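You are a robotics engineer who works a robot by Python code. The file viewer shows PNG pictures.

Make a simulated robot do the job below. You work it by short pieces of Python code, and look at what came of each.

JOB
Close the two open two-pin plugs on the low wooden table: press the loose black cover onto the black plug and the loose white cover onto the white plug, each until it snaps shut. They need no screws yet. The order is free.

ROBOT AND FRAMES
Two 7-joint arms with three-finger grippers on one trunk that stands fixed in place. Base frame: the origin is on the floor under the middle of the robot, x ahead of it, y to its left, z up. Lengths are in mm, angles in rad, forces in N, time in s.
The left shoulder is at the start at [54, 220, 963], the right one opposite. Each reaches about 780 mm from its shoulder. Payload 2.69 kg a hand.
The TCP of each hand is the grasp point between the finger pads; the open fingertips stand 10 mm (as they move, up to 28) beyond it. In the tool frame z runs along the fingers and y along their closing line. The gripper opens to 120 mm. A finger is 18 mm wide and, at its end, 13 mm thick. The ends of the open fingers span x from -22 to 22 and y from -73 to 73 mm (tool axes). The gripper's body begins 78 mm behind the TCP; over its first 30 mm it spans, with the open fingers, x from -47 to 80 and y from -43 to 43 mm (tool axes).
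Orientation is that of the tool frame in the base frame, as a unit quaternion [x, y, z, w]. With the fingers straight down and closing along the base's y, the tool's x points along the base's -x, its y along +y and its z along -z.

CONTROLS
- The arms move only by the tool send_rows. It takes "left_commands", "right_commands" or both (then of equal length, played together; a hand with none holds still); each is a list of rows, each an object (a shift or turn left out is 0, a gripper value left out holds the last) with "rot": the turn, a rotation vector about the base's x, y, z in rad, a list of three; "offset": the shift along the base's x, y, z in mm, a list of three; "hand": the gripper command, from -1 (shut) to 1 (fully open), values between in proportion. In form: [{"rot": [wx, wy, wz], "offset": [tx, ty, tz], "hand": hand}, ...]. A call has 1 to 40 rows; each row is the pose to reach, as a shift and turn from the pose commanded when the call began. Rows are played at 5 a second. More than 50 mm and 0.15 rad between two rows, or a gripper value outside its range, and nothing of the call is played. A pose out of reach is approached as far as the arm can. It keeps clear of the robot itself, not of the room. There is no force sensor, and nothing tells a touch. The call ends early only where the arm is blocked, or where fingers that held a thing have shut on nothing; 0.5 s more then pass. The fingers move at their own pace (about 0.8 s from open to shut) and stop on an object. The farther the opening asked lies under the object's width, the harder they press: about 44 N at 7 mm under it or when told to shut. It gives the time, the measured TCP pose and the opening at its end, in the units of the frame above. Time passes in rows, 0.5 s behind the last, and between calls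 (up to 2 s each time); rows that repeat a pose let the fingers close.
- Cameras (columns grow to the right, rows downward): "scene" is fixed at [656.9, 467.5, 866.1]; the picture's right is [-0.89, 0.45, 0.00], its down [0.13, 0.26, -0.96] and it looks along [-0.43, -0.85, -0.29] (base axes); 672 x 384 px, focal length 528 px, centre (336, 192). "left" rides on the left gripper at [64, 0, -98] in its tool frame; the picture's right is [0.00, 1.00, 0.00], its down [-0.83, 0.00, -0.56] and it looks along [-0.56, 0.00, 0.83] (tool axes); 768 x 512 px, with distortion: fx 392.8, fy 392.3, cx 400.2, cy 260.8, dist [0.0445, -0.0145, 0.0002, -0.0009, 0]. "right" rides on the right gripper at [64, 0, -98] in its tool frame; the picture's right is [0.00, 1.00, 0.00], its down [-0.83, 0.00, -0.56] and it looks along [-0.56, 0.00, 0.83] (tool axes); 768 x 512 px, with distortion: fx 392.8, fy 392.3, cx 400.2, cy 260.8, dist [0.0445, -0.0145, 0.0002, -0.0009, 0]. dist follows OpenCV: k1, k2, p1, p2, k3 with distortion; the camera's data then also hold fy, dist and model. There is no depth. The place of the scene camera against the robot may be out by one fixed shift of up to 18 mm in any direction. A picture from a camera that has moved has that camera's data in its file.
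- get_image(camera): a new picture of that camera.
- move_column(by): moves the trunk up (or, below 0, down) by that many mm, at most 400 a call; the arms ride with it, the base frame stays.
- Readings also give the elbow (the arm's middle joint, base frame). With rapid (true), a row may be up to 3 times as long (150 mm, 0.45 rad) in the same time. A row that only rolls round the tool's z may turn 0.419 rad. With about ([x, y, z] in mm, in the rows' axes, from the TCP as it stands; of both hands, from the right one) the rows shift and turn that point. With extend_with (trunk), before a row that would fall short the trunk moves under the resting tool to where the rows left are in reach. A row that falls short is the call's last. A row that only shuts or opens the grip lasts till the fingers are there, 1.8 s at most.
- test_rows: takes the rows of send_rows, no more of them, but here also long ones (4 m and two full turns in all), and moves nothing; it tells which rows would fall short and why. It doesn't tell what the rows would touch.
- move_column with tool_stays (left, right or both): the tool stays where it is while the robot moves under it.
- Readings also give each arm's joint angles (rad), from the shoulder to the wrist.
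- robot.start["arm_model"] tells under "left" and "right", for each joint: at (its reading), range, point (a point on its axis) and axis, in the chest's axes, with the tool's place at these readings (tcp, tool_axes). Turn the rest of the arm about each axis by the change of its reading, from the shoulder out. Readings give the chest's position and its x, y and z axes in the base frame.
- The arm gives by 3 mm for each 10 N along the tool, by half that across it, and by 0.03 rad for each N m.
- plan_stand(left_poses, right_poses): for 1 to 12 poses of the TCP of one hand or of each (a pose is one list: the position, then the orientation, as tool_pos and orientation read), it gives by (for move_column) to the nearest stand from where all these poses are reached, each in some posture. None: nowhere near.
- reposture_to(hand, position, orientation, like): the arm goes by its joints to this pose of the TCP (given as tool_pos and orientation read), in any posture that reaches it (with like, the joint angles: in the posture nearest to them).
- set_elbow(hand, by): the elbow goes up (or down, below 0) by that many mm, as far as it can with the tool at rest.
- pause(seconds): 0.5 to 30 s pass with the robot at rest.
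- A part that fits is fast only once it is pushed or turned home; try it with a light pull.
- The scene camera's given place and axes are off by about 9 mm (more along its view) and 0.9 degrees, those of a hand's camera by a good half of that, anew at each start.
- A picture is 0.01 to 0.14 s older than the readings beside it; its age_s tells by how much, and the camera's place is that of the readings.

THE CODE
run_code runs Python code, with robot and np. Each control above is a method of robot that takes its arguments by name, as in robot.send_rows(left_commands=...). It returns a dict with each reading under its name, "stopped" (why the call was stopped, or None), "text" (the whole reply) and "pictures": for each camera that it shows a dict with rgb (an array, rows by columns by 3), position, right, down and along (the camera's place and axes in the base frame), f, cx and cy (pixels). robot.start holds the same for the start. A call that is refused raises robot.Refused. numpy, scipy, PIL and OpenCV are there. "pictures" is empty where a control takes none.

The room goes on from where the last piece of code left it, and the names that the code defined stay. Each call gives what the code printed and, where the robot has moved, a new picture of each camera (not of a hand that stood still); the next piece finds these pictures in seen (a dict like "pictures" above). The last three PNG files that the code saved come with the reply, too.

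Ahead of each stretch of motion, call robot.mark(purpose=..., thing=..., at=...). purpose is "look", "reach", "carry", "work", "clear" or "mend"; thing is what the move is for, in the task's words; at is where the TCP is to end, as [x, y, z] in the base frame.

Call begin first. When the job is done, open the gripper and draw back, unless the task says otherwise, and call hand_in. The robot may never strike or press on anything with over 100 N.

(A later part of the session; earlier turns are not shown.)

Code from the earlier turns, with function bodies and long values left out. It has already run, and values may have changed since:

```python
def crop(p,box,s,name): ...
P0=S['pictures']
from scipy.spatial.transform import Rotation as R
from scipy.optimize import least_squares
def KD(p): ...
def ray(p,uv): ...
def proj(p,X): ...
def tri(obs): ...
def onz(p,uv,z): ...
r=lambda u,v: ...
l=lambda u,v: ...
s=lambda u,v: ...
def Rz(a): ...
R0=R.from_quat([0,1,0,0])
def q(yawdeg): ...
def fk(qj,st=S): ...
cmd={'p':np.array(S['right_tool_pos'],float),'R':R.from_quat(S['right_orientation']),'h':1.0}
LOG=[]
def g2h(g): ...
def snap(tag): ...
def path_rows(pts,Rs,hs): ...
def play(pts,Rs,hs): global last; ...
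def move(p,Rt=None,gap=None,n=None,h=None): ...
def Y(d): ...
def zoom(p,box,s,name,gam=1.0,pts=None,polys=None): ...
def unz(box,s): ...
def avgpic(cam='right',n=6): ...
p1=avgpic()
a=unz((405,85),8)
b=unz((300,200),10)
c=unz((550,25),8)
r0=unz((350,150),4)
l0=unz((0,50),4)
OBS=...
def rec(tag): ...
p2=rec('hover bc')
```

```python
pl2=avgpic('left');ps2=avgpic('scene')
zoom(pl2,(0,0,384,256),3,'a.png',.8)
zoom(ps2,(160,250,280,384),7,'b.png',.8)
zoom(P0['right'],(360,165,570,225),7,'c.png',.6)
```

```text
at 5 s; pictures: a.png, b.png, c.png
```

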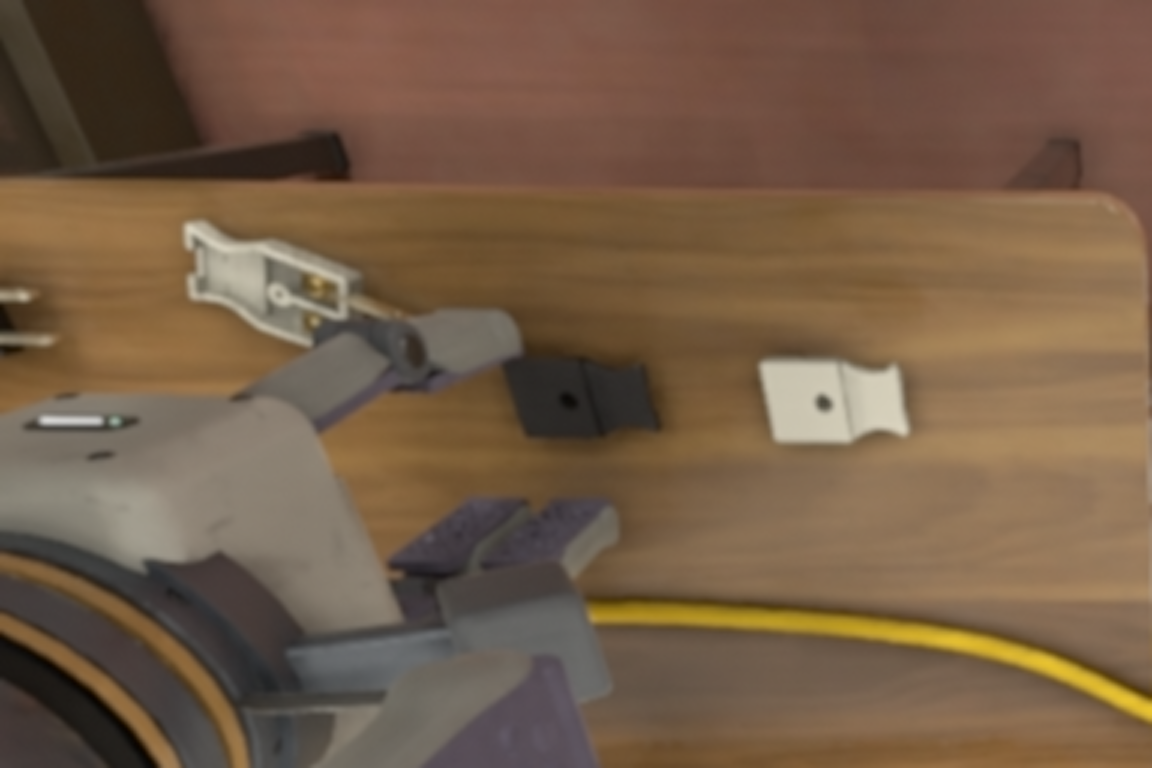

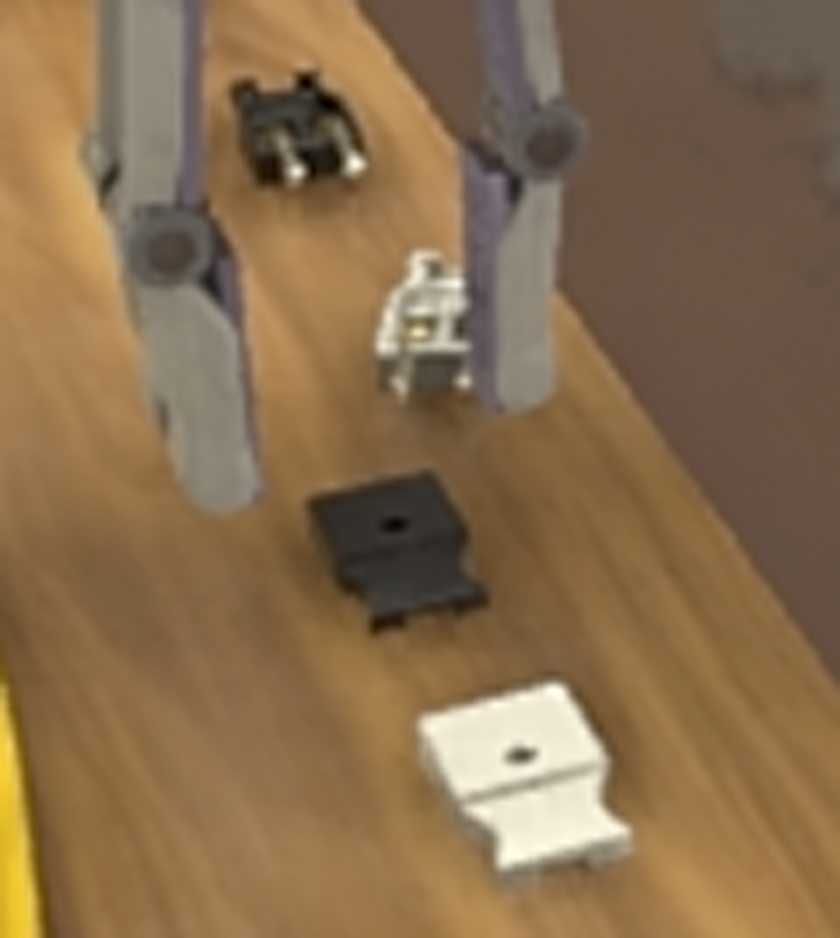

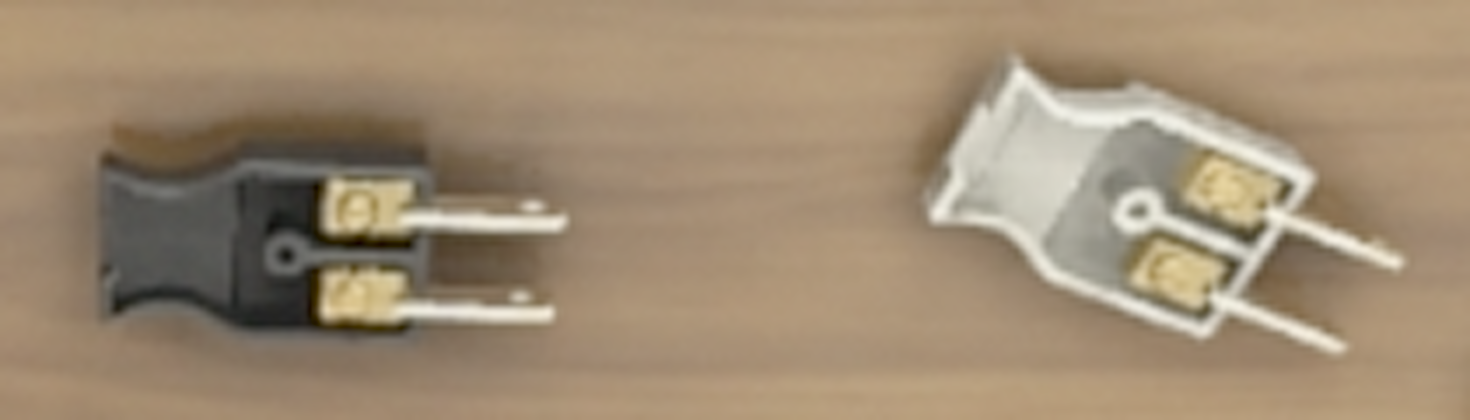

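```python
def camR(p):
    M=np.array([p['right'],p['down'],p['along']]).T
    return R.from_matrix(M)
for L in LOG:
    p=L['pic'];o=L['o'];Rt=R.from_quat(o['right_orientation'])
    print(L['tag'],Rt.inv().apply(p['position']-np.array(o['right_tool_pos'])),(Rt.inv()*camR(p)).as_rotvec()*1000)
a=unz((345,105),8);b=unz((290,255),8);c=unz((320,395),12);d=unz((360,165),7)
a1=unz((405,85),8);b1=unz((300,200),10);c1=unz((550,25),8)
# L/R = left/right seen from above, looking toward the head (pins)
OBS={0:{'wp_boss':d(1137,211),'bp_boss':d(287,254),'wp_FL':d(1316,175),'wp_FR':d(1206,339),'wp_TL':d(1016,62),'wp_TR':d(927,220),'bp_FL':d(432,168),'bp_FR':d(422,337),'bp_TL':d(102,166),'bp_TR':d(102,322),'wc_hole':r0(1339,296)},
 1:{'wp_boss':a1(466,428),'bp_boss':b1(455,500),'wp_FL':a1(668,168),'wp_FR':a1(748,497),'wp_TL':a1(108,402),'wp_TR':a1(204,675),
    'bp_FL':b1(520,232),'bp_FR':b1(764,468),'bp_TL':b1(112,582),'bp_TR':b1(330,775),
    'bc_hole':c1(451,479),'bc_FR':c1(122,533),'bc_FL':c1(290,795),'bc_SR':c1(460,260),'bc_SL':c1(617,545),'bc_TR':c1(707,64),'bc_TL':c1(842,333),'bc_TRb':c1(672,62),'bc_FRb':c1(92,520),'wp_FLb':a1(645,143),'bp_FLb':b1(528,182)},
 2:{'wp_boss':b(363,520),'bp_boss':c(464,571),'wp_FR':b(640,368),'wp_TL':b(101,725),'wp_TR':b(418,808),'wp_FRb':b(645,285),
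    'bp_FL':c(234,364),'bp_FR':c(700,370),'bp_TL':c(290,810),'bp_TR':c(664,814),'bp_FLb':c(256,228),'bp_FRb':c(700,234),
    'bc_hole':a(400,607),'bc_FR':a(178,912),'bc_FL':a(628,912),'bc_SR':a(153,488),'bc_SL':a(644,488),'bc_TR':a(166,119),'bc_TL':a(624,119),'bc_TRb':a(175,90),'bc_TLb':a(618,90)}}
l2=unz((0,0),3);s2=unz((160,250),7)
EXT={'left':(pl2,{'wp_boss':l2(279,294),'bc_hole':l2(568,401),'wc_hole':l2(823,403)}),
     'scene':(ps2,{'bc_hole':s2(394,523),'wc_hole':s2(520,754),'wp_boss':None})}
f2=unz((280,130),5)
FING={2:[(f2(326,347),9,-1),(f2(342,562),-9,-1),(f2(924,180),22,1),(f2(903,415),4,1),(f2(896,502),-4,1),(f2(875,695),-22,1)]}
CN=np.array([64,0,-98.]); RN=R.from_matrix(np.array([[0,1,0],[-0.8306,0,-0.5569],[-0.5569,0,0.8306]]).T)
def mkcam(p,pos,Rc):
    M=Rc.as_matrix(); d=dict(p); d.update(position=np.array(pos),right=M[:,0],down=M[:,1],along=M[:,2]); return d
ct=mkcam(p2,CN,RN)
for uv,x,sg in FING[2]:
    o_,d_=ray(ct,uv); print(x,o_+d_*(sg*21.3-o_[1])/d_[1], o_+d_*(x-o_[0])/d_[0])
names=sorted({k for v in OBS.values() for k in v})
for k in names:
    ob=[(LOG[i]['pic'],OBS[i][k]) for i in OBS if k in OBS[i]]
    if len(ob)>1: print(k,*tri(ob))
```

```text
start [ 64.41  -0.3  -97.13] [-460.31 -461.48 1517.97]
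way1 [ 63.81   0.24 -95.99] [-464.29 -460.13 1516.91]
hover bc [ 66.14  -0.06 -97.31] [-460.82 -462.07 1515.62]
9 [ -0.54 -21.3   40.99] [  9.   -18.15  20.45]
-9 [-18.99 -21.3   39.57] [ -9.   -18.74  23.01]
22 [17.48 21.3  28.15] [22.   19.23 15.89]
4 [ 0.48 21.3  27.49] [ 4.   20.12 20.55]
-4 [-6.26 21.3  26.92] [-4.   20.61 22.9 ]
-22 [-24.23  21.3   28.1 ] [-22.    20.76  24.92]
bc_FL [ 523.44 -154.46  501.71] [0.8, 0.8]
bc_FR [ 499.67 -154.41  502.26] [1.0, 1.0]
bc_SL [ 523.22 -130.93  502.11] [0.7, 0.7]
bc_SR [ 499.52 -130.87  503.09] [0.9, 0.9]
bc_TL [ 521.79 -114.16  500.01] [0.8, 0.8]
bc_TR [ 500.76 -114.21  500.74] [0.9, 0.9]
bc_TRb [ 500.94 -114.14  496.03] [1.0, 1.0]
bc_hole [ 511.45 -137.07  502.58] [0.9, 0.9]
bp_FL [ 476.63 -296.87  503.87] [0.2, 0.8, 1.0]
bp_FLb [ 476.67 -297.35  495.72] [1.0, 1.0]
bp_FR [ 500.29 -297.64  503.74] [0.2, 1.0, 0.8]
bp_TL [ 476.53 -337.66  503.95] [0.1, 0.8, 0.9]
bp_TR [ 497.63 -338.49  504.11] [0.3, 1.0, 1.3]
bp_boss [ 487.75 -314.78  504.36] [0.4, 0.9, 1.3]
wp_FL [ 476.74 -189.24  506.83] [0.4, 0.4]
wp_FR [ 499.41 -197.5   504.71] [0.3, 1.0, 1.2]
wp_TL [ 462.95 -227.24  504.52] [0.2, 0.9, 0.8]
wp_TR [ 483.08 -235.12  504.65] [0.2, 0.9, 1.0]
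wp_boss [ 481.71 -209.44  504.88] [0.2, 0.9, 1.1]
at 5 s; pictures: none, as the robot has not moved
```

```python
EXT={'left':(pl2,{'wp_boss':l2(279,294),'bc_hole':l2(568,401),'wc_hole':l2(823,403),'T2_jS':l2(412,350)}),
     'scene':(ps2,{'bc_hole':s2(394,523),'wc_hole':s2(520,754),'T2_jD':s2(172,249),'T2_jS':s2(548,143),'bc_FR':s2(432,470),'bc_FL':s2(306,500),'bc_TR':s2(488,588),'wp_FR':s2(378,350)})}
zoom(p2,(230,150,600,370),4,'a.png',.8)
```

```text
at 5 s; pictures: a.png
```

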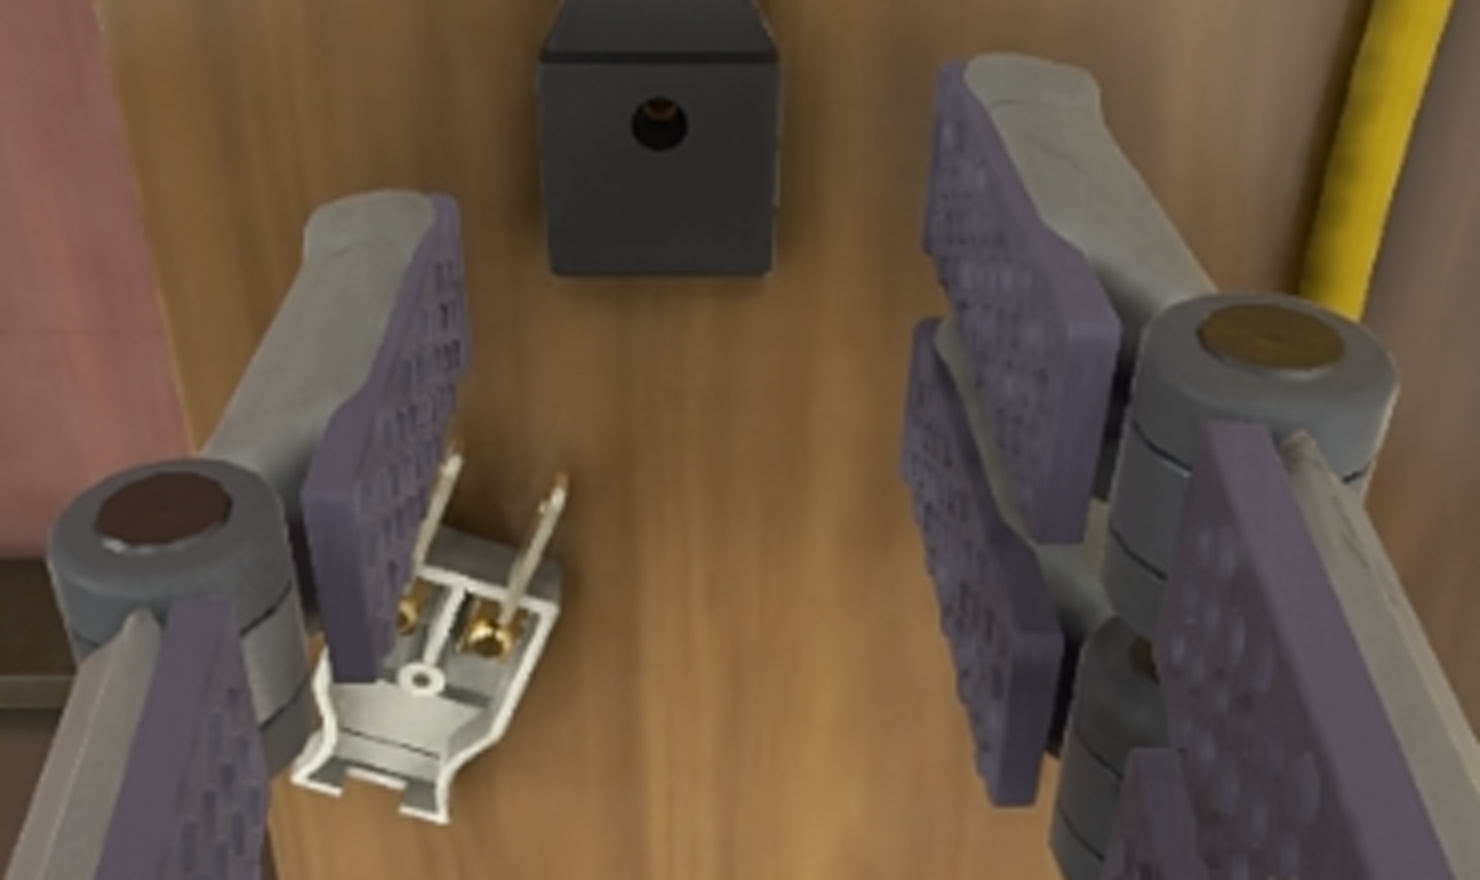

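```python
g=unz((230,150),4)
OBS[2].update({'T2_jS':g(163,508),'T2_jD':g(1271,336)})
for i,(uv,x,sg) in enumerate(FING[2]): OBS[2]['T2_f%d'%i]=uv
EXT['scene'][1].update({'T2_f2':s2(264,500),'T2_f0':s2(485,408)})
EXT['left'][1].update({'T2_f2':l2(612,500),'T2_f4':l2(528,499)})
def basepose(i):
    L=LOG[i];o=L['o'];p=L['pic']
    Rt=R.from_quat(o['right_orientation']);Rc=camR(p)*RN.inv()
    Rm=R.from_rotvec((Rc*Rt.inv()).as_rotvec()*.4)*Rt
    pc=p['position']-Rm.apply(CN)
    return .8*np.array(o['right_tool_pos'])+.2*pc,Rm
PAR={'he':(np.zeros(6),np.array([3,3,3,.006,.006,.006])),
 'left':(np.zeros(6),np.array([3,3,3,.006,.006,.006])),'scene':(np.zeros(6),np.array([12,12,12,.012,.012,.012])),
 'bc':([511.5,-137,-np.pi/2],[30,30,1]),'wc':([512,-55,-np.pi/2],[30,30,1]),'bp':([487.7,-314.8,np.pi/2],[30,30,1]),'wp':([481.7,-209.5,1.19],[30,30,1]),
 'zt':([496],[30]),'dim':([17.3,11.8,6.2,23,10.5,8.3,6.5,4.5],[3]*8),'fin':([26,9,21.3,-12,30,11],[6,1,1.5,10,10,3])}
def local(k,dim):
    Lf,W,Ls,Lt,Wt,hp,hc,ht=dim; ob,f=k.split('_'); cov=ob[1]=='c'
    bot=f.endswith('b') and f not in('boss',); f0=f[:-1] if bot else f
    xy={'boss':(0,0),'hole':(0,0),'FL':(Lf,W),'FR':(Lf,-W),'SL':(-Ls,W),'SR':(-Ls,-W),'TL':(-Lt,Wt),'TR':(-Lt,-Wt)}[f0]
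    z=0 if bot else ((ht if f0[0]=='T' else hc) if cov else hp)
    return np.array([*xy,z])
def toolpose(V,i):
    p,Rm=basepose(i); d=V.get('v%d'%i,np.zeros(6)); return p+d[:3],R.from_rotvec(d[3:])*Rm
def camof(V,i):
    if isinstance(i,str):
        p=EXT[i][0];d=V[i];return mkcam(p,p['position']+d[:3],R.from_rotvec(d[3:])*camR(p))
    p,Rm=toolpose(V,i);h=V['he']
    return mkcam(LOG[i]['pic'],p+Rm.apply(CN+h[:3]),Rm*R.from_rotvec(h[3:])*RN)
def point(V,k,i):
    if k.startswith('T2'):
        z,w,gy,jz,jy,jx=V['fin'];f=k[3:]
        X={'f0':(w,-gy,z),'f1':(-w,-gy,z),'f2':(13+w,gy,z),'f3':(13-w,gy,z),'f4':(-13+w,gy,z),'f5':(-13-w,gy,z),'jS':(jx,-jy,jz),'jD':(13+jx,jy,jz)}[f]
        p,Rm=toolpose(V,2);return p+Rm.apply(X)
    ob=k.split('_')[0]; o=V[ob]; X=local(k,V['dim'])
    if len(o)==6:   # held: pose in the tool frame
        p,Rm=toolpose(V,i); return p+Rm.apply(o[:3]+(R.from_rotvec(o[3:])*R0).apply(X))
    return np.array([o[0],o[1],V['zt'][0]])+Rz(o[2]).apply(X)
def BA(show=True):
    P=dict(PAR)
    for i in OBS: P['v%d'%i]=(np.zeros(6),np.array([.45,.45,.45,.002,.002,.002]))
    ks=list(P);x0=np.concatenate([P[k][0] for k in ks]).astype(float);sg=np.concatenate([P[k][1] for k in ks]).astype(float)
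    ix=np.cumsum([0]+[len(P[k][0]) for k in ks])
    un=lambda x:{k:x[ix[j]:ix[j+1]] for j,k in enumerate(ks)}
    allobs=list(OBS.items())+[(k,v[1]) for k,v in EXT.items()]
    def res(y,pr=False):
        V=un(x0+y*sg);out=[y]
        for i,ob in allobs:
            c=camof(V,i);kk=list(ob)
            e=proj(c,np.array([point(V,k,i) for k in kk]))-np.array([ob[k] for k in kk])
            w=np.array([.25 if k[-4:] in('boss','hole') else (1.2 if '_f' in k else .6) for k in kk])
            if pr: print(i,'rms',np.sqrt((e**2).mean()).round(2),{k:x.round(1).tolist() for k,x in zip(kk,e) if np.abs(x).max()>1})
            out.append((e/w[:,None]).ravel())
        return np.concatenate(out)
    so=least_squares(res,np.zeros(len(x0)),diff_step=None)
    C=np.linalg.inv(so.jac.T@so.jac);V=un(x0+so.x*sg);E=un(np.sqrt(np.diag(C))*sg)
    if show:
        res(so.x,True)
        with np.printoptions(precision=3):
            for k in ks: print(k,V[k],'+-',E[k])
    return V
V=BA()
```

```text
0 rms 0.31 {}
1 rms 0.32 {}
2 rms 0.37 {}
left rms 0.52 {'T2_f2': [-1.1, -0.6], 'T2_f4': [-1.1, -0.5]}
scene rms 0.44 {'T2_f2': [0.5, -1.0]}
he [ 6.97  -1.163 -5.68  -0.003 -0.     0.001] +- [0.69  0.274 2.058 0.002 0.002 0.002]
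left [ 1.236 -0.928 -5.158 -0.001  0.002  0.002] +- [1.768 1.607 2.206 0.004 0.004 0.003]
scene [-11.08    1.357  -8.776  -0.006   0.01   -0.005] +- [3.893 3.944 5.024 0.005 0.006 0.005]
bc [ 509.724 -132.986   -1.571] +- [0.412 0.605 0.004]
wc [509.756 -52.76   -1.571] +- [0.548 0.837 1.   ]
bp [ 484.331 -314.807    1.53 ] +- [0.562 0.483 0.006]
wp [ 478.643 -207.264    1.187] +- [0.429 0.466 0.005]
zt [497.785] +- [2.289]
dim [17.907 12.164  6.346 23.674 10.858  8.602  6.304  3.883] +- [0.118 0.084 0.147 0.134 0.088 0.252 0.306 0.441]
fin [ 29.191   9.211  21.582 -20.265  34.883   9.93 ] +- [2.425 0.211 0.264 2.214 0.3   0.63 ]
v0 [-0.018  0.077  0.202  0.001 -0.     0.001] +- [0.402 0.407 0.408 0.002 0.002 0.001]
v1 [ 0.203 -0.392 -0.114  0.001 -0.001 -0.001] +- [0.341 0.345 0.346 0.002 0.002 0.001]
v2 [-0.195  0.332  0.04   0.    -0.    -0.001] +- [0.385 0.399 0.384 0.002 0.002 0.001]
at 5 s; pictures: none, as the robot has not moved
```

```python
def camtool(V,p=p2): h=V['he'];return mkcam(p,CN+h[:3],R.from_rotvec(h[3:])*RN)
ct=camtool(V)
def onx(c,uv,x): o_,d_=ray(c,uv);return o_+d_*(x-o_[0])/d_[0]
J=np.array([onx(ct,uv,V['fin'][5]) for uv in [(69,327.5),(187,289.5),g(163,508)]]);print(J,onx(ct,(637,244),13+V['fin'][5]))
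so=least_squares(lambda x:np.hypot(J[:,1]-x[0],J[:,2]-x[1])-x[2],[-20,-90,70]);print(so.x)
for gp in (42.6,24,12,0): 
    yy=J[2,1]+(42.6-gp)/2; print(gp,so.x[1]+np.sqrt(so.x[2]**2-(yy-so.x[0])**2)-J[0,2]+10)
# overlay fingertip model on scene view
p_,Rm=toolpose(V,2);z=V['fin'][0]
def rect(x0,x1,y0,y1,z): return np.array([[x0,y0,z],[x1,y0,z],[x1,y1,z],[x0,y1,z],[x0,y0,z]])
rs=[rect(4,22,21.5,34.5,z),rect(-22,-4,21.5,34.5,z),rect(-9,9,-21.5,-34.5,z)]
zoom(ps2,(165,275,255,345),12,'a.png',.8,polys=[proj(camof(V,'scene'),p_+Rm.apply(x)) for x in rs])
zoom(p2,(290,150,520,290),5,'b.png',.8,polys=[proj(ct,x) for x in rs])
```

```text
[[  9.93 -73.34 -38.53]
 [  9.93 -54.06 -25.29]
 [  9.93 -35.   -20.  ]] [ 22.93  53.71 -25.37]
[-27.21 -85.07  65.53]
42.6 28.527041974726643
24 28.975302390398184
12 28.561632108582543
0 27.586380853296575
at 5 s; pictures: a.png, b.png
```

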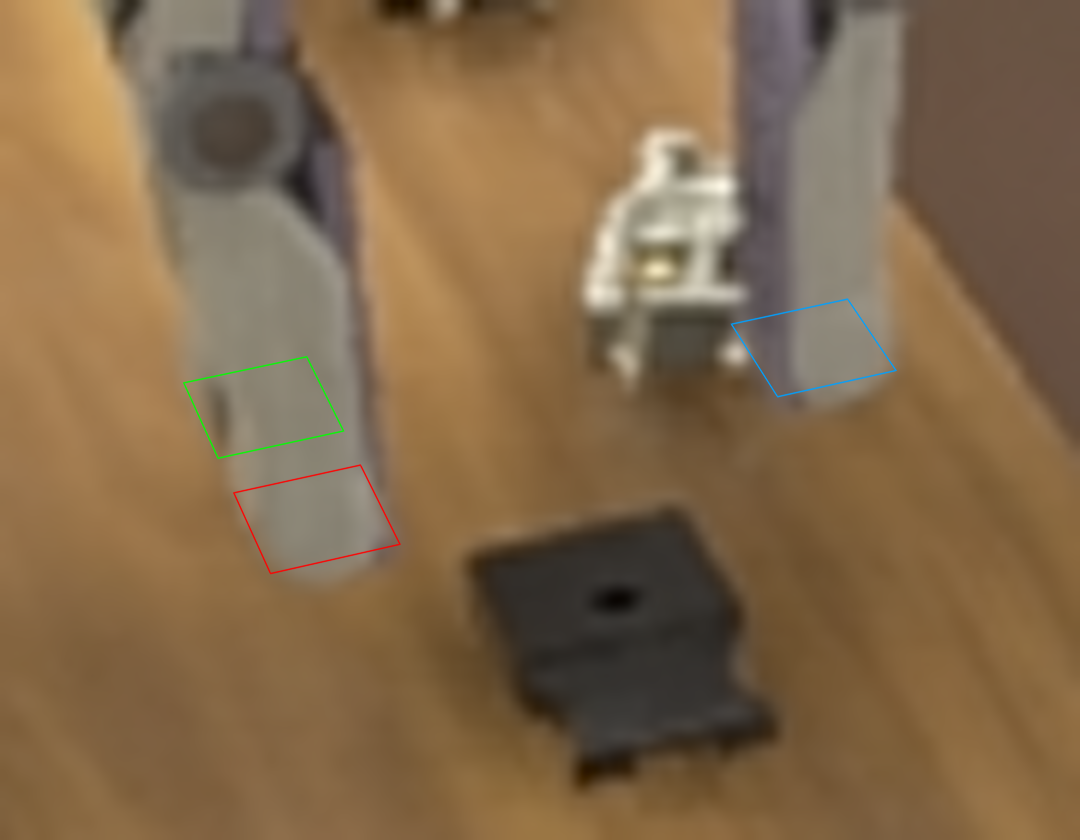

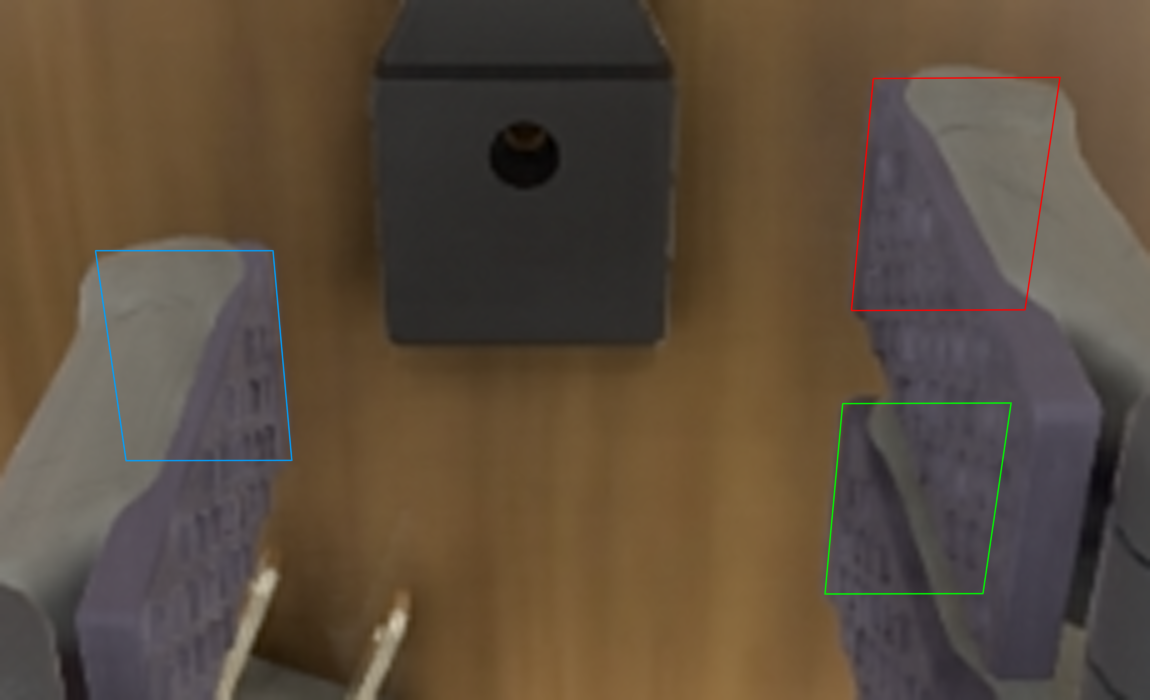

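```python
robot.mark(purpose='reach',thing='loose black cover',at=[509.7,-137,530])
o=move([509.7,-137,530],Y(-90),gap=35,n=5)
p3=rec('at bc');ps3=avgpic('scene')
zoom(p3,(300,120,510,300),5,'a.png',.7)
zoom(ps3,(175,295,255,355),12,'b.png',.8)
```

```text
stopped None t 6.3 pos [509.3, -136.8, 529.5] cmd [ 509.7 -137.   530. ] roterr(mrad) [ 1.41  1.41 -1.41] gap 34.0
view 3
at 6 s; pictures: scene, right, a.png, b.png
```

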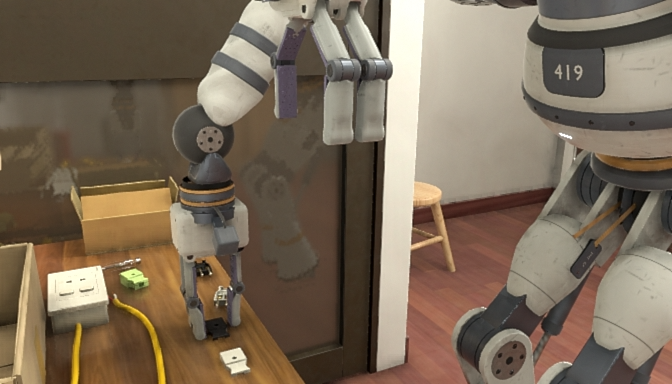

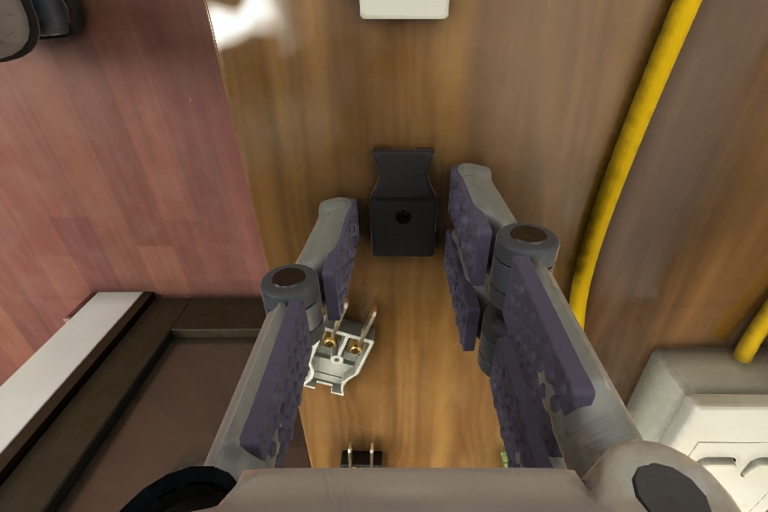

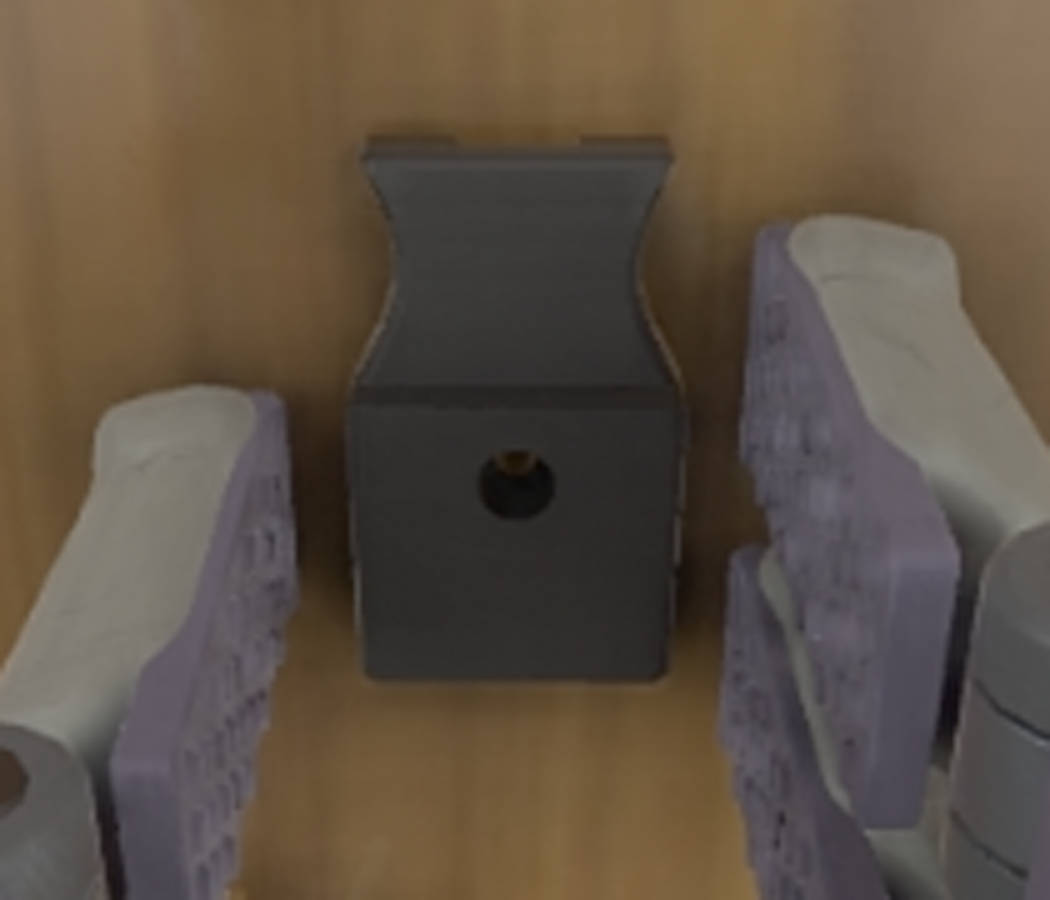

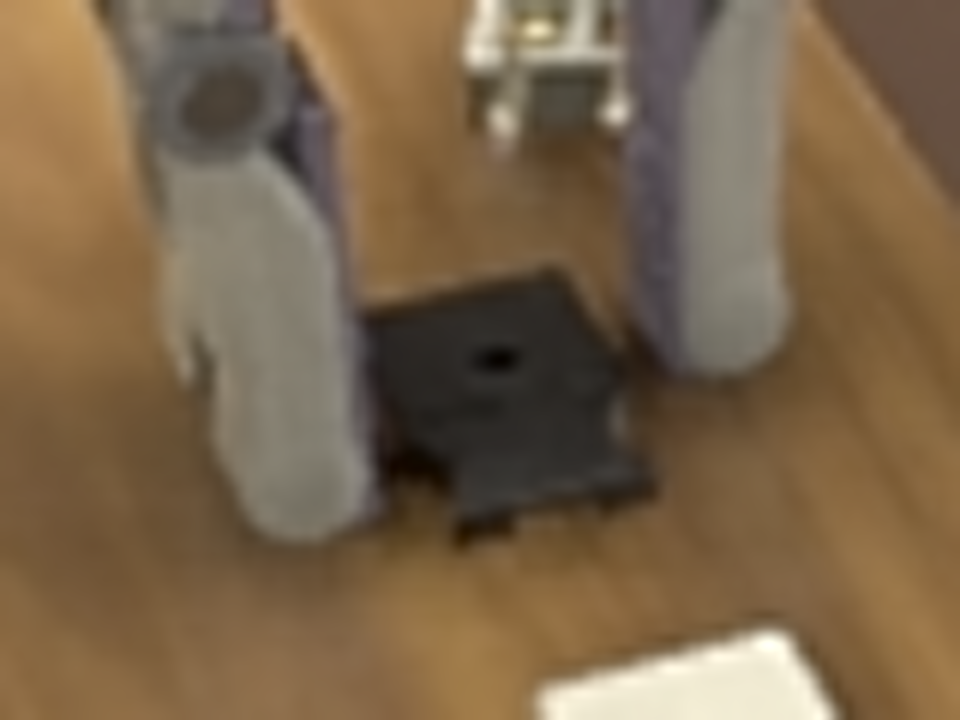

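```python
a=unz((300,120),5)
OBS[3]={'bc_hole':a(517,484),'bc_FR':a(362,682),'bc_FL':a(672,682),'bc_SR':a(347,405),'bc_SL':a(688,405),'bc_TR':a(359,158),'bc_TL':a(677,158),'bc_TRb':a(366,137),'bc_TLb':a(670,137)}
zoom(p3,(295,295,395,405),8,'c.png',.8)
V=BA()
p_,Rm=toolpose(V,3);z=V['fin'][0]+.4
rs=[rect(4,22,17.3,30.3,z),rect(-9,9,-17.3,-30.3,z)]
def outline(dim,z,zt=None):
    Lf,W,Ls,Lt,Wt=dim[:5];zt=z if zt is None else zt
    return np.array([[Lf,W,z],[Lf,-W,z],[-Ls,-W,z],[-15,-8.5,zt],[-Lt,-Wt,zt],[-Lt,Wt,zt],[-15,8.5,zt],[-Ls,W,z],[Lf,W,z]])
def world(V,ob,X): o=V[ob];return np.array([o[0],o[1],V['zt'][0]])+Rz(o[2]).apply(X)
cs=camof(V,'scene')
zoom(ps3,(175,295,255,355),12,'b.png',.6,polys=[proj(cs,p_+Rm.apply(x)) for x in rs]+[proj(cs,world(V,'bc',outline(V['dim'],0))),proj(cs,world(V,'bc',outline(V['dim'],V['dim'][6],V['dim'][7])))])
print('pad corner above table',p_[2]-z-V['zt'][0])
```

```text
0 rms 0.32 {}
1 rms 0.34 {}
2 rms 0.36 {}
3 rms 0.32 {}
left rms 0.51 {'T2_f2': [-1.1, -0.6], 'T2_f4': [-1.0, -0.5]}
scene rms 0.42 {}
he [ 7.22  -1.142 -5.701 -0.003 -0.     0.001] +- [0.676 0.268 2.055 0.002 0.002 0.002]
left [ 1.073 -0.501 -5.047 -0.     0.002  0.002] +- [1.76  1.548 2.2   0.004 0.004 0.003]
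scene [-10.774   2.733  -8.404  -0.006   0.01   -0.005] +- [3.861 3.736 5.013 0.005 0.006 0.005]
bc [ 509.643 -132.758   -1.571] +- [0.316 0.539 0.004]
wc [509.672 -52.423  -1.571] +- [0.466 0.761 1.   ]
bp [ 484.2   -314.886    1.53 ] +- [0.533 0.463 0.006]
wp [ 478.505 -207.149    1.187] +- [0.368 0.436 0.005]
zt [497.093] +- [2.226]
dim [17.864 12.218  6.359 23.723 10.825  8.713  6.364  4.123] +- [0.107 0.074 0.119 0.123 0.076 0.245 0.271 0.361]
fin [ 29.689   9.244  21.66  -20.095  34.958  10.083] +- [2.396 0.21  0.26  2.201 0.293 0.623]
v0 [-0.054  0.062  0.197  0.001 -0.     0.001] +- [0.402 0.405 0.408 0.002 0.002 0.001]
v1 [ 0.17  -0.425 -0.24   0.001 -0.001 -0.001] +- [0.33  0.339 0.332 0.002 0.002 0.001]
v2 [-0.255  0.427 -0.209  0.    -0.    -0.001] +- [0.299 0.306 0.351 0.002 0.002 0.001]
v3 [ 0.132 -0.059  0.377 -0.    -0.    -0.   ] +- [0.303 0.327 0.383 0.002 0.002 0.002]
pad corner above table 2.687389356671133
at 6 s; pictures: c.png, b.png
```

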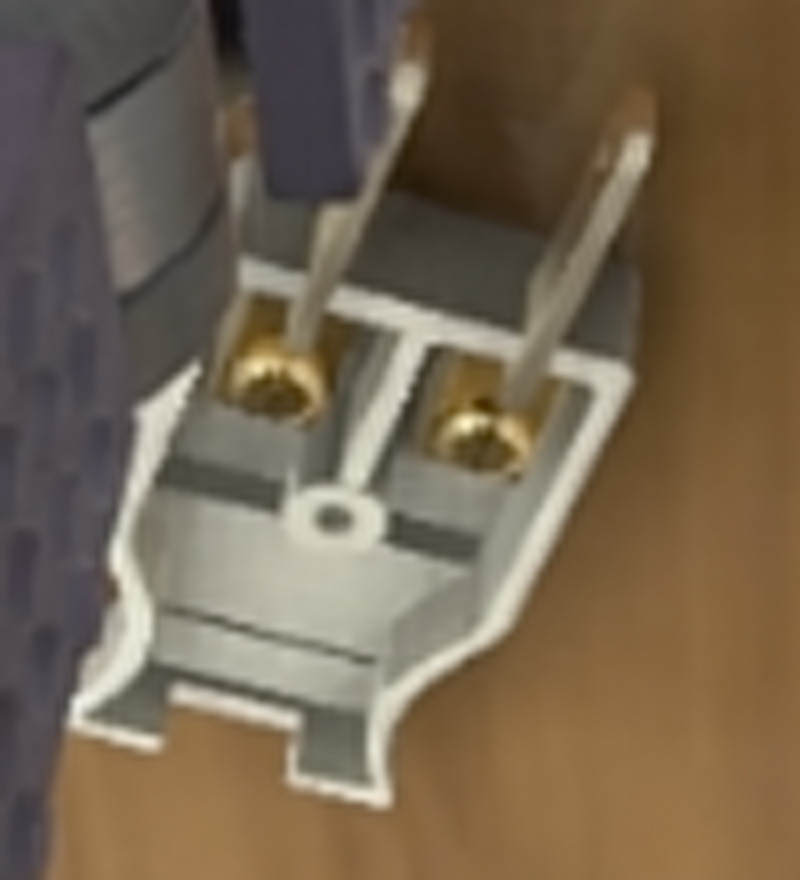

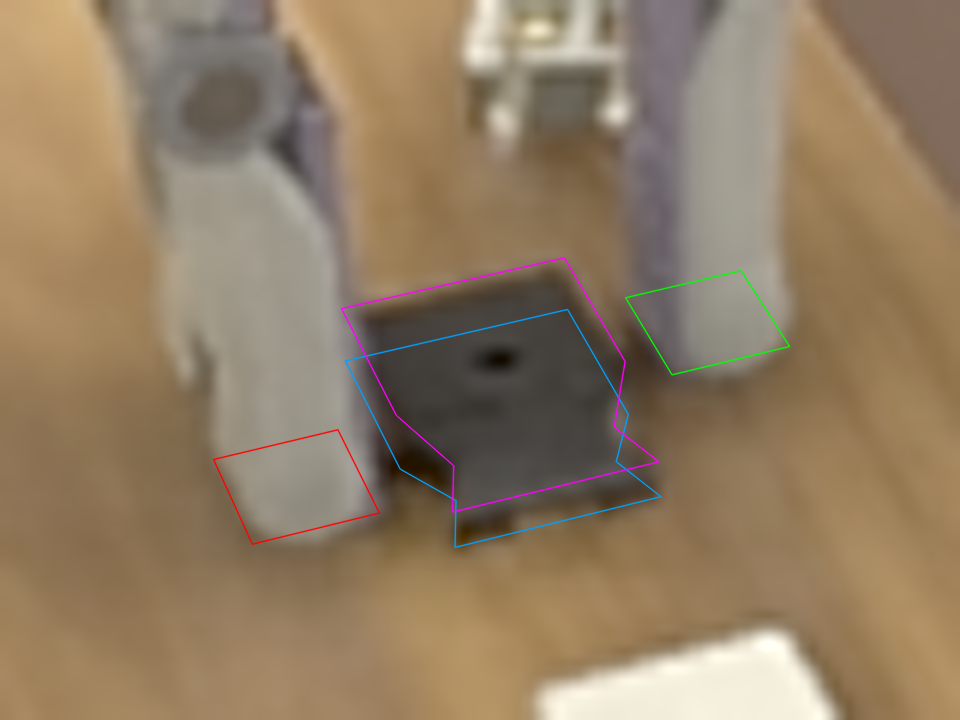

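```python
c=unz((295,295),8)
OBS[3].update({'wp_boss':c(335,518),'wp_FR':c(637,367),'wp_TL':c(68,728),'wp_TR':c(392,808),'wp_FRb':c(643,262)})
pg=np.array([509.7,-137,528.8])
o=play([pg]*4,[Y(-90)]*4,[g2h(35),g2h(26),g2h(14),g2h(14)])
p4=rec('grip bc')
zoom(p4,(340,135,470,275),7,'a.png',.6)
```

```text
stopped None t 7.5 pos [508.4, -137.1, 530.2] cmd [ 509.7 -137.   528.8] roterr(mrad) [-0.    2.83 -0.  ] gap 25.0
view 4
at 8 s; pictures: scene, right, a.png
```

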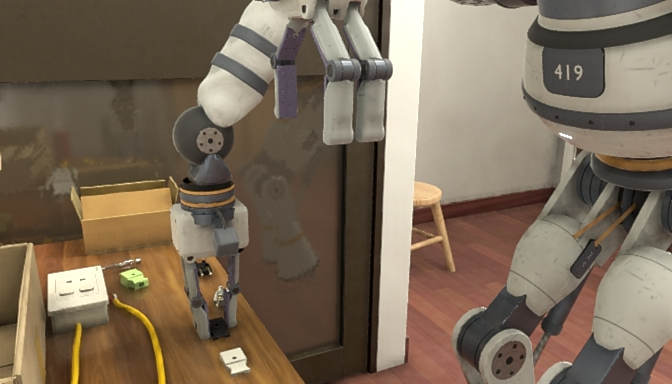

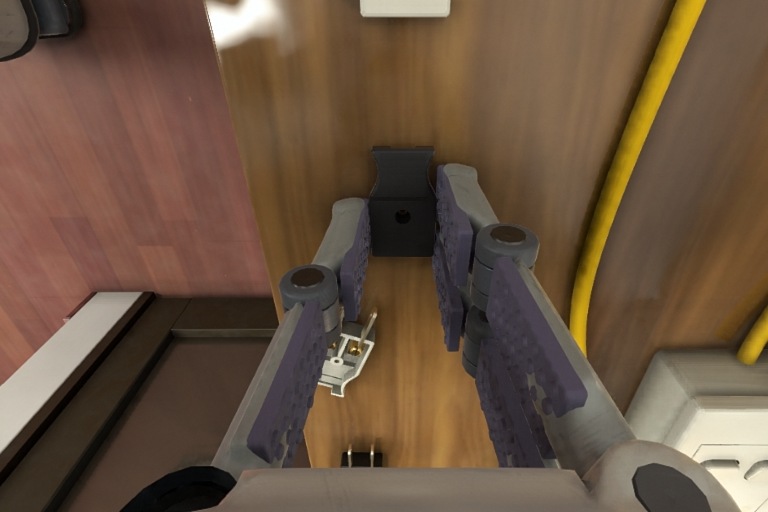

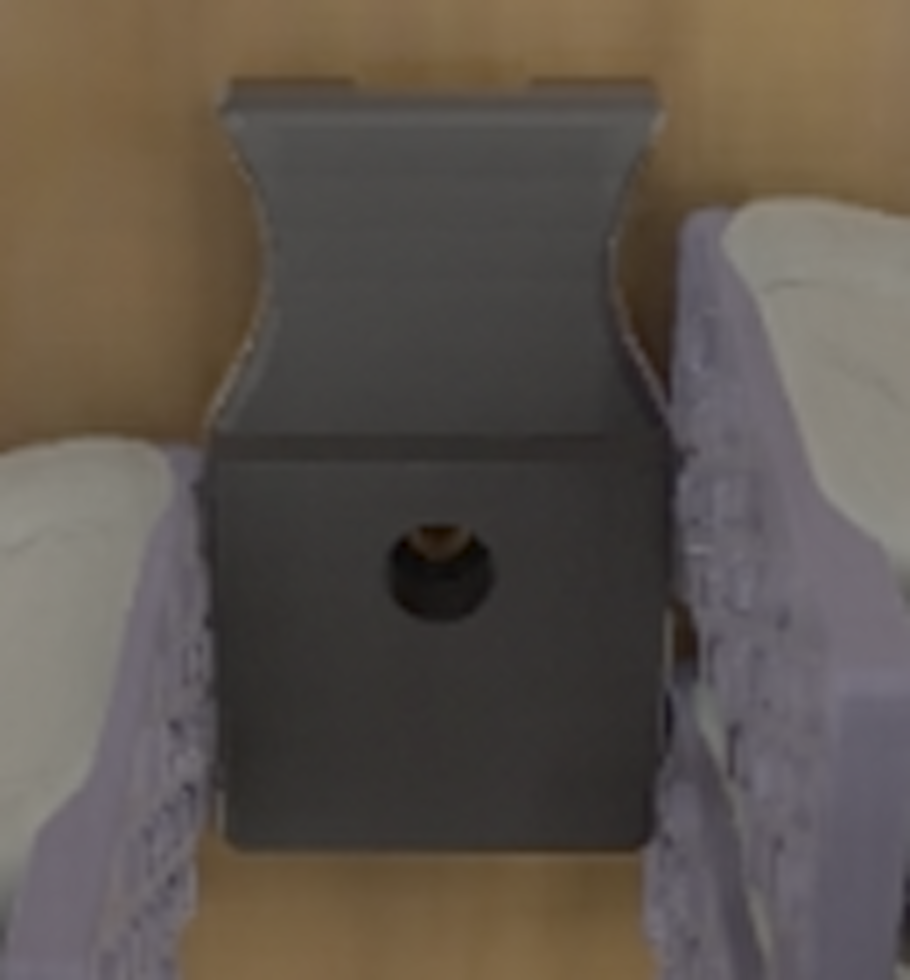

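```python
def trap(n,r=4):
    v=np.minimum(np.minimum(np.arange(1,n+1),np.arange(n,0,-1))/r,1.);return np.cumsum(v)/v.sum()
def bez(P,t):
    P=np.array(P,float)
    while len(P)>1: P=P[:-1]*(1-t)+P[1:]*t
    return P[0]
def arc(ctrl,y0,y1,n,lead=2,h0=None,h1=None,hlead=0):
    P=[cmd['p']]+ctrl; ts=np.linspace(0,1,400);C=np.array([bez(P,t) for t in ts]);L=np.r_[0,np.cumsum(np.linalg.norm(np.diff(C,axis=0),axis=1))]
    s_=trap(n,3); pts=[np.array([np.interp(a*L[-1],L,C[:,j]) for j in range(3)]) for a in s_]
    ya=np.r_[np.zeros(lead),trap(n-lead,3)]*(y1-y0)+y0
    h0=cmd['h'] if h0 is None else h0; h1=h0 if h1 is None else h1
    return pts,[Y(y) for y in ya],[h0+(h1-h0)*a for a in s_]
A=arc([[509.7,-137,580],[504,-170,582],[487,-276,562]],-90,87.7,26)
print(np.array(A[0])[:9])
print(robot.test_rows(right_commands=path_rows(*A))['text'])
robot.mark(purpose='carry',thing='loose black cover',at=[484.4,-310.6,538.7])
o=play(*A)
p5=rec('near bp')
zoom(p5,(330,20,480,280),4,'a.png',.6)
```

```text
[[ 509.7  -137.02  531.16]
 [ 509.66 -137.24  535.89]
 [ 509.52 -138.07  542.93]
 [ 509.23 -139.73  549.81]
 [ 508.76 -142.52  556.3 ]
 [ 508.06 -146.67  561.99]
 [ 507.16 -152.06  566.48]
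 [ 506.12 -158.31  569.65]
 [ 505.02 -164.99  571.71]]
every row is in reach
stopped None t 13.2 pos [486.1, -275.3, 562.7] cmd [ 487. -276.  562.] roterr(mrad) [-4.27 -1.33 -5.11] gap 25.0
view 5
at 13 s; pictures: scene, right, a.png
```

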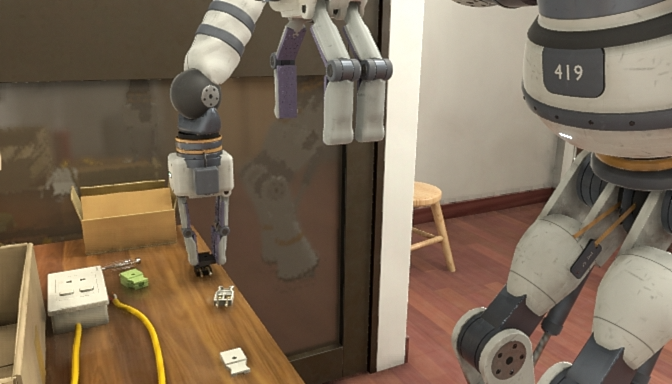

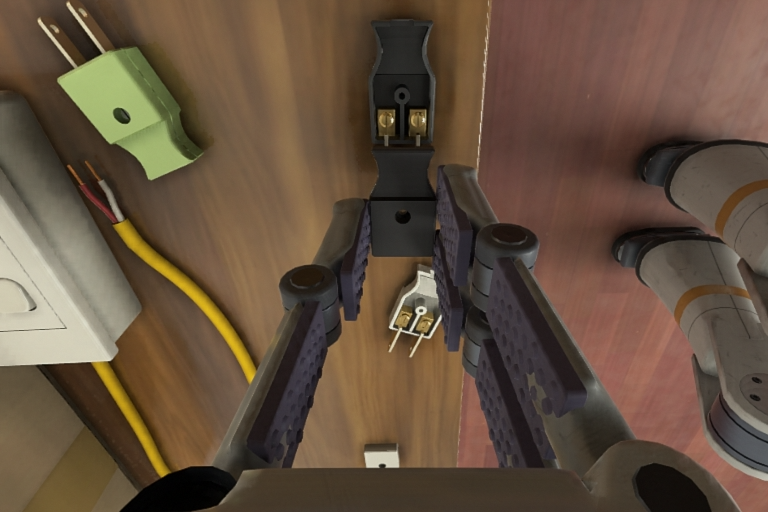

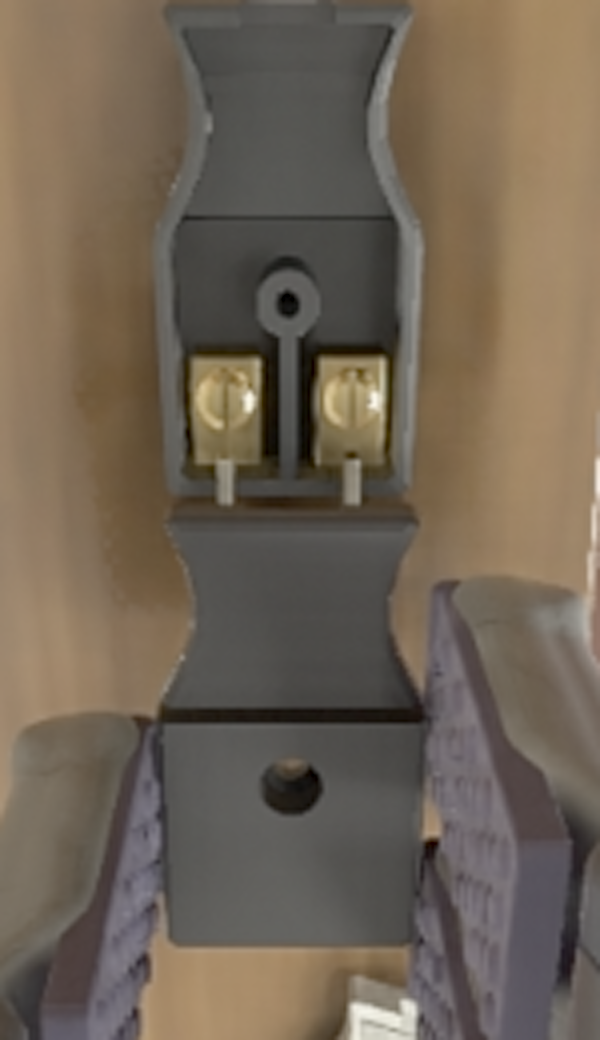

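```python
zoom(p5,(355,10,450,155),8,'a.png',.55)
zoom(p5,(355,135,450,270),8,'b.png',.55)
zoom(p5,(350,255,460,480),5,'c.png',.8)
```

```text
at 13 s; pictures: a.png, b.png, c.png
```

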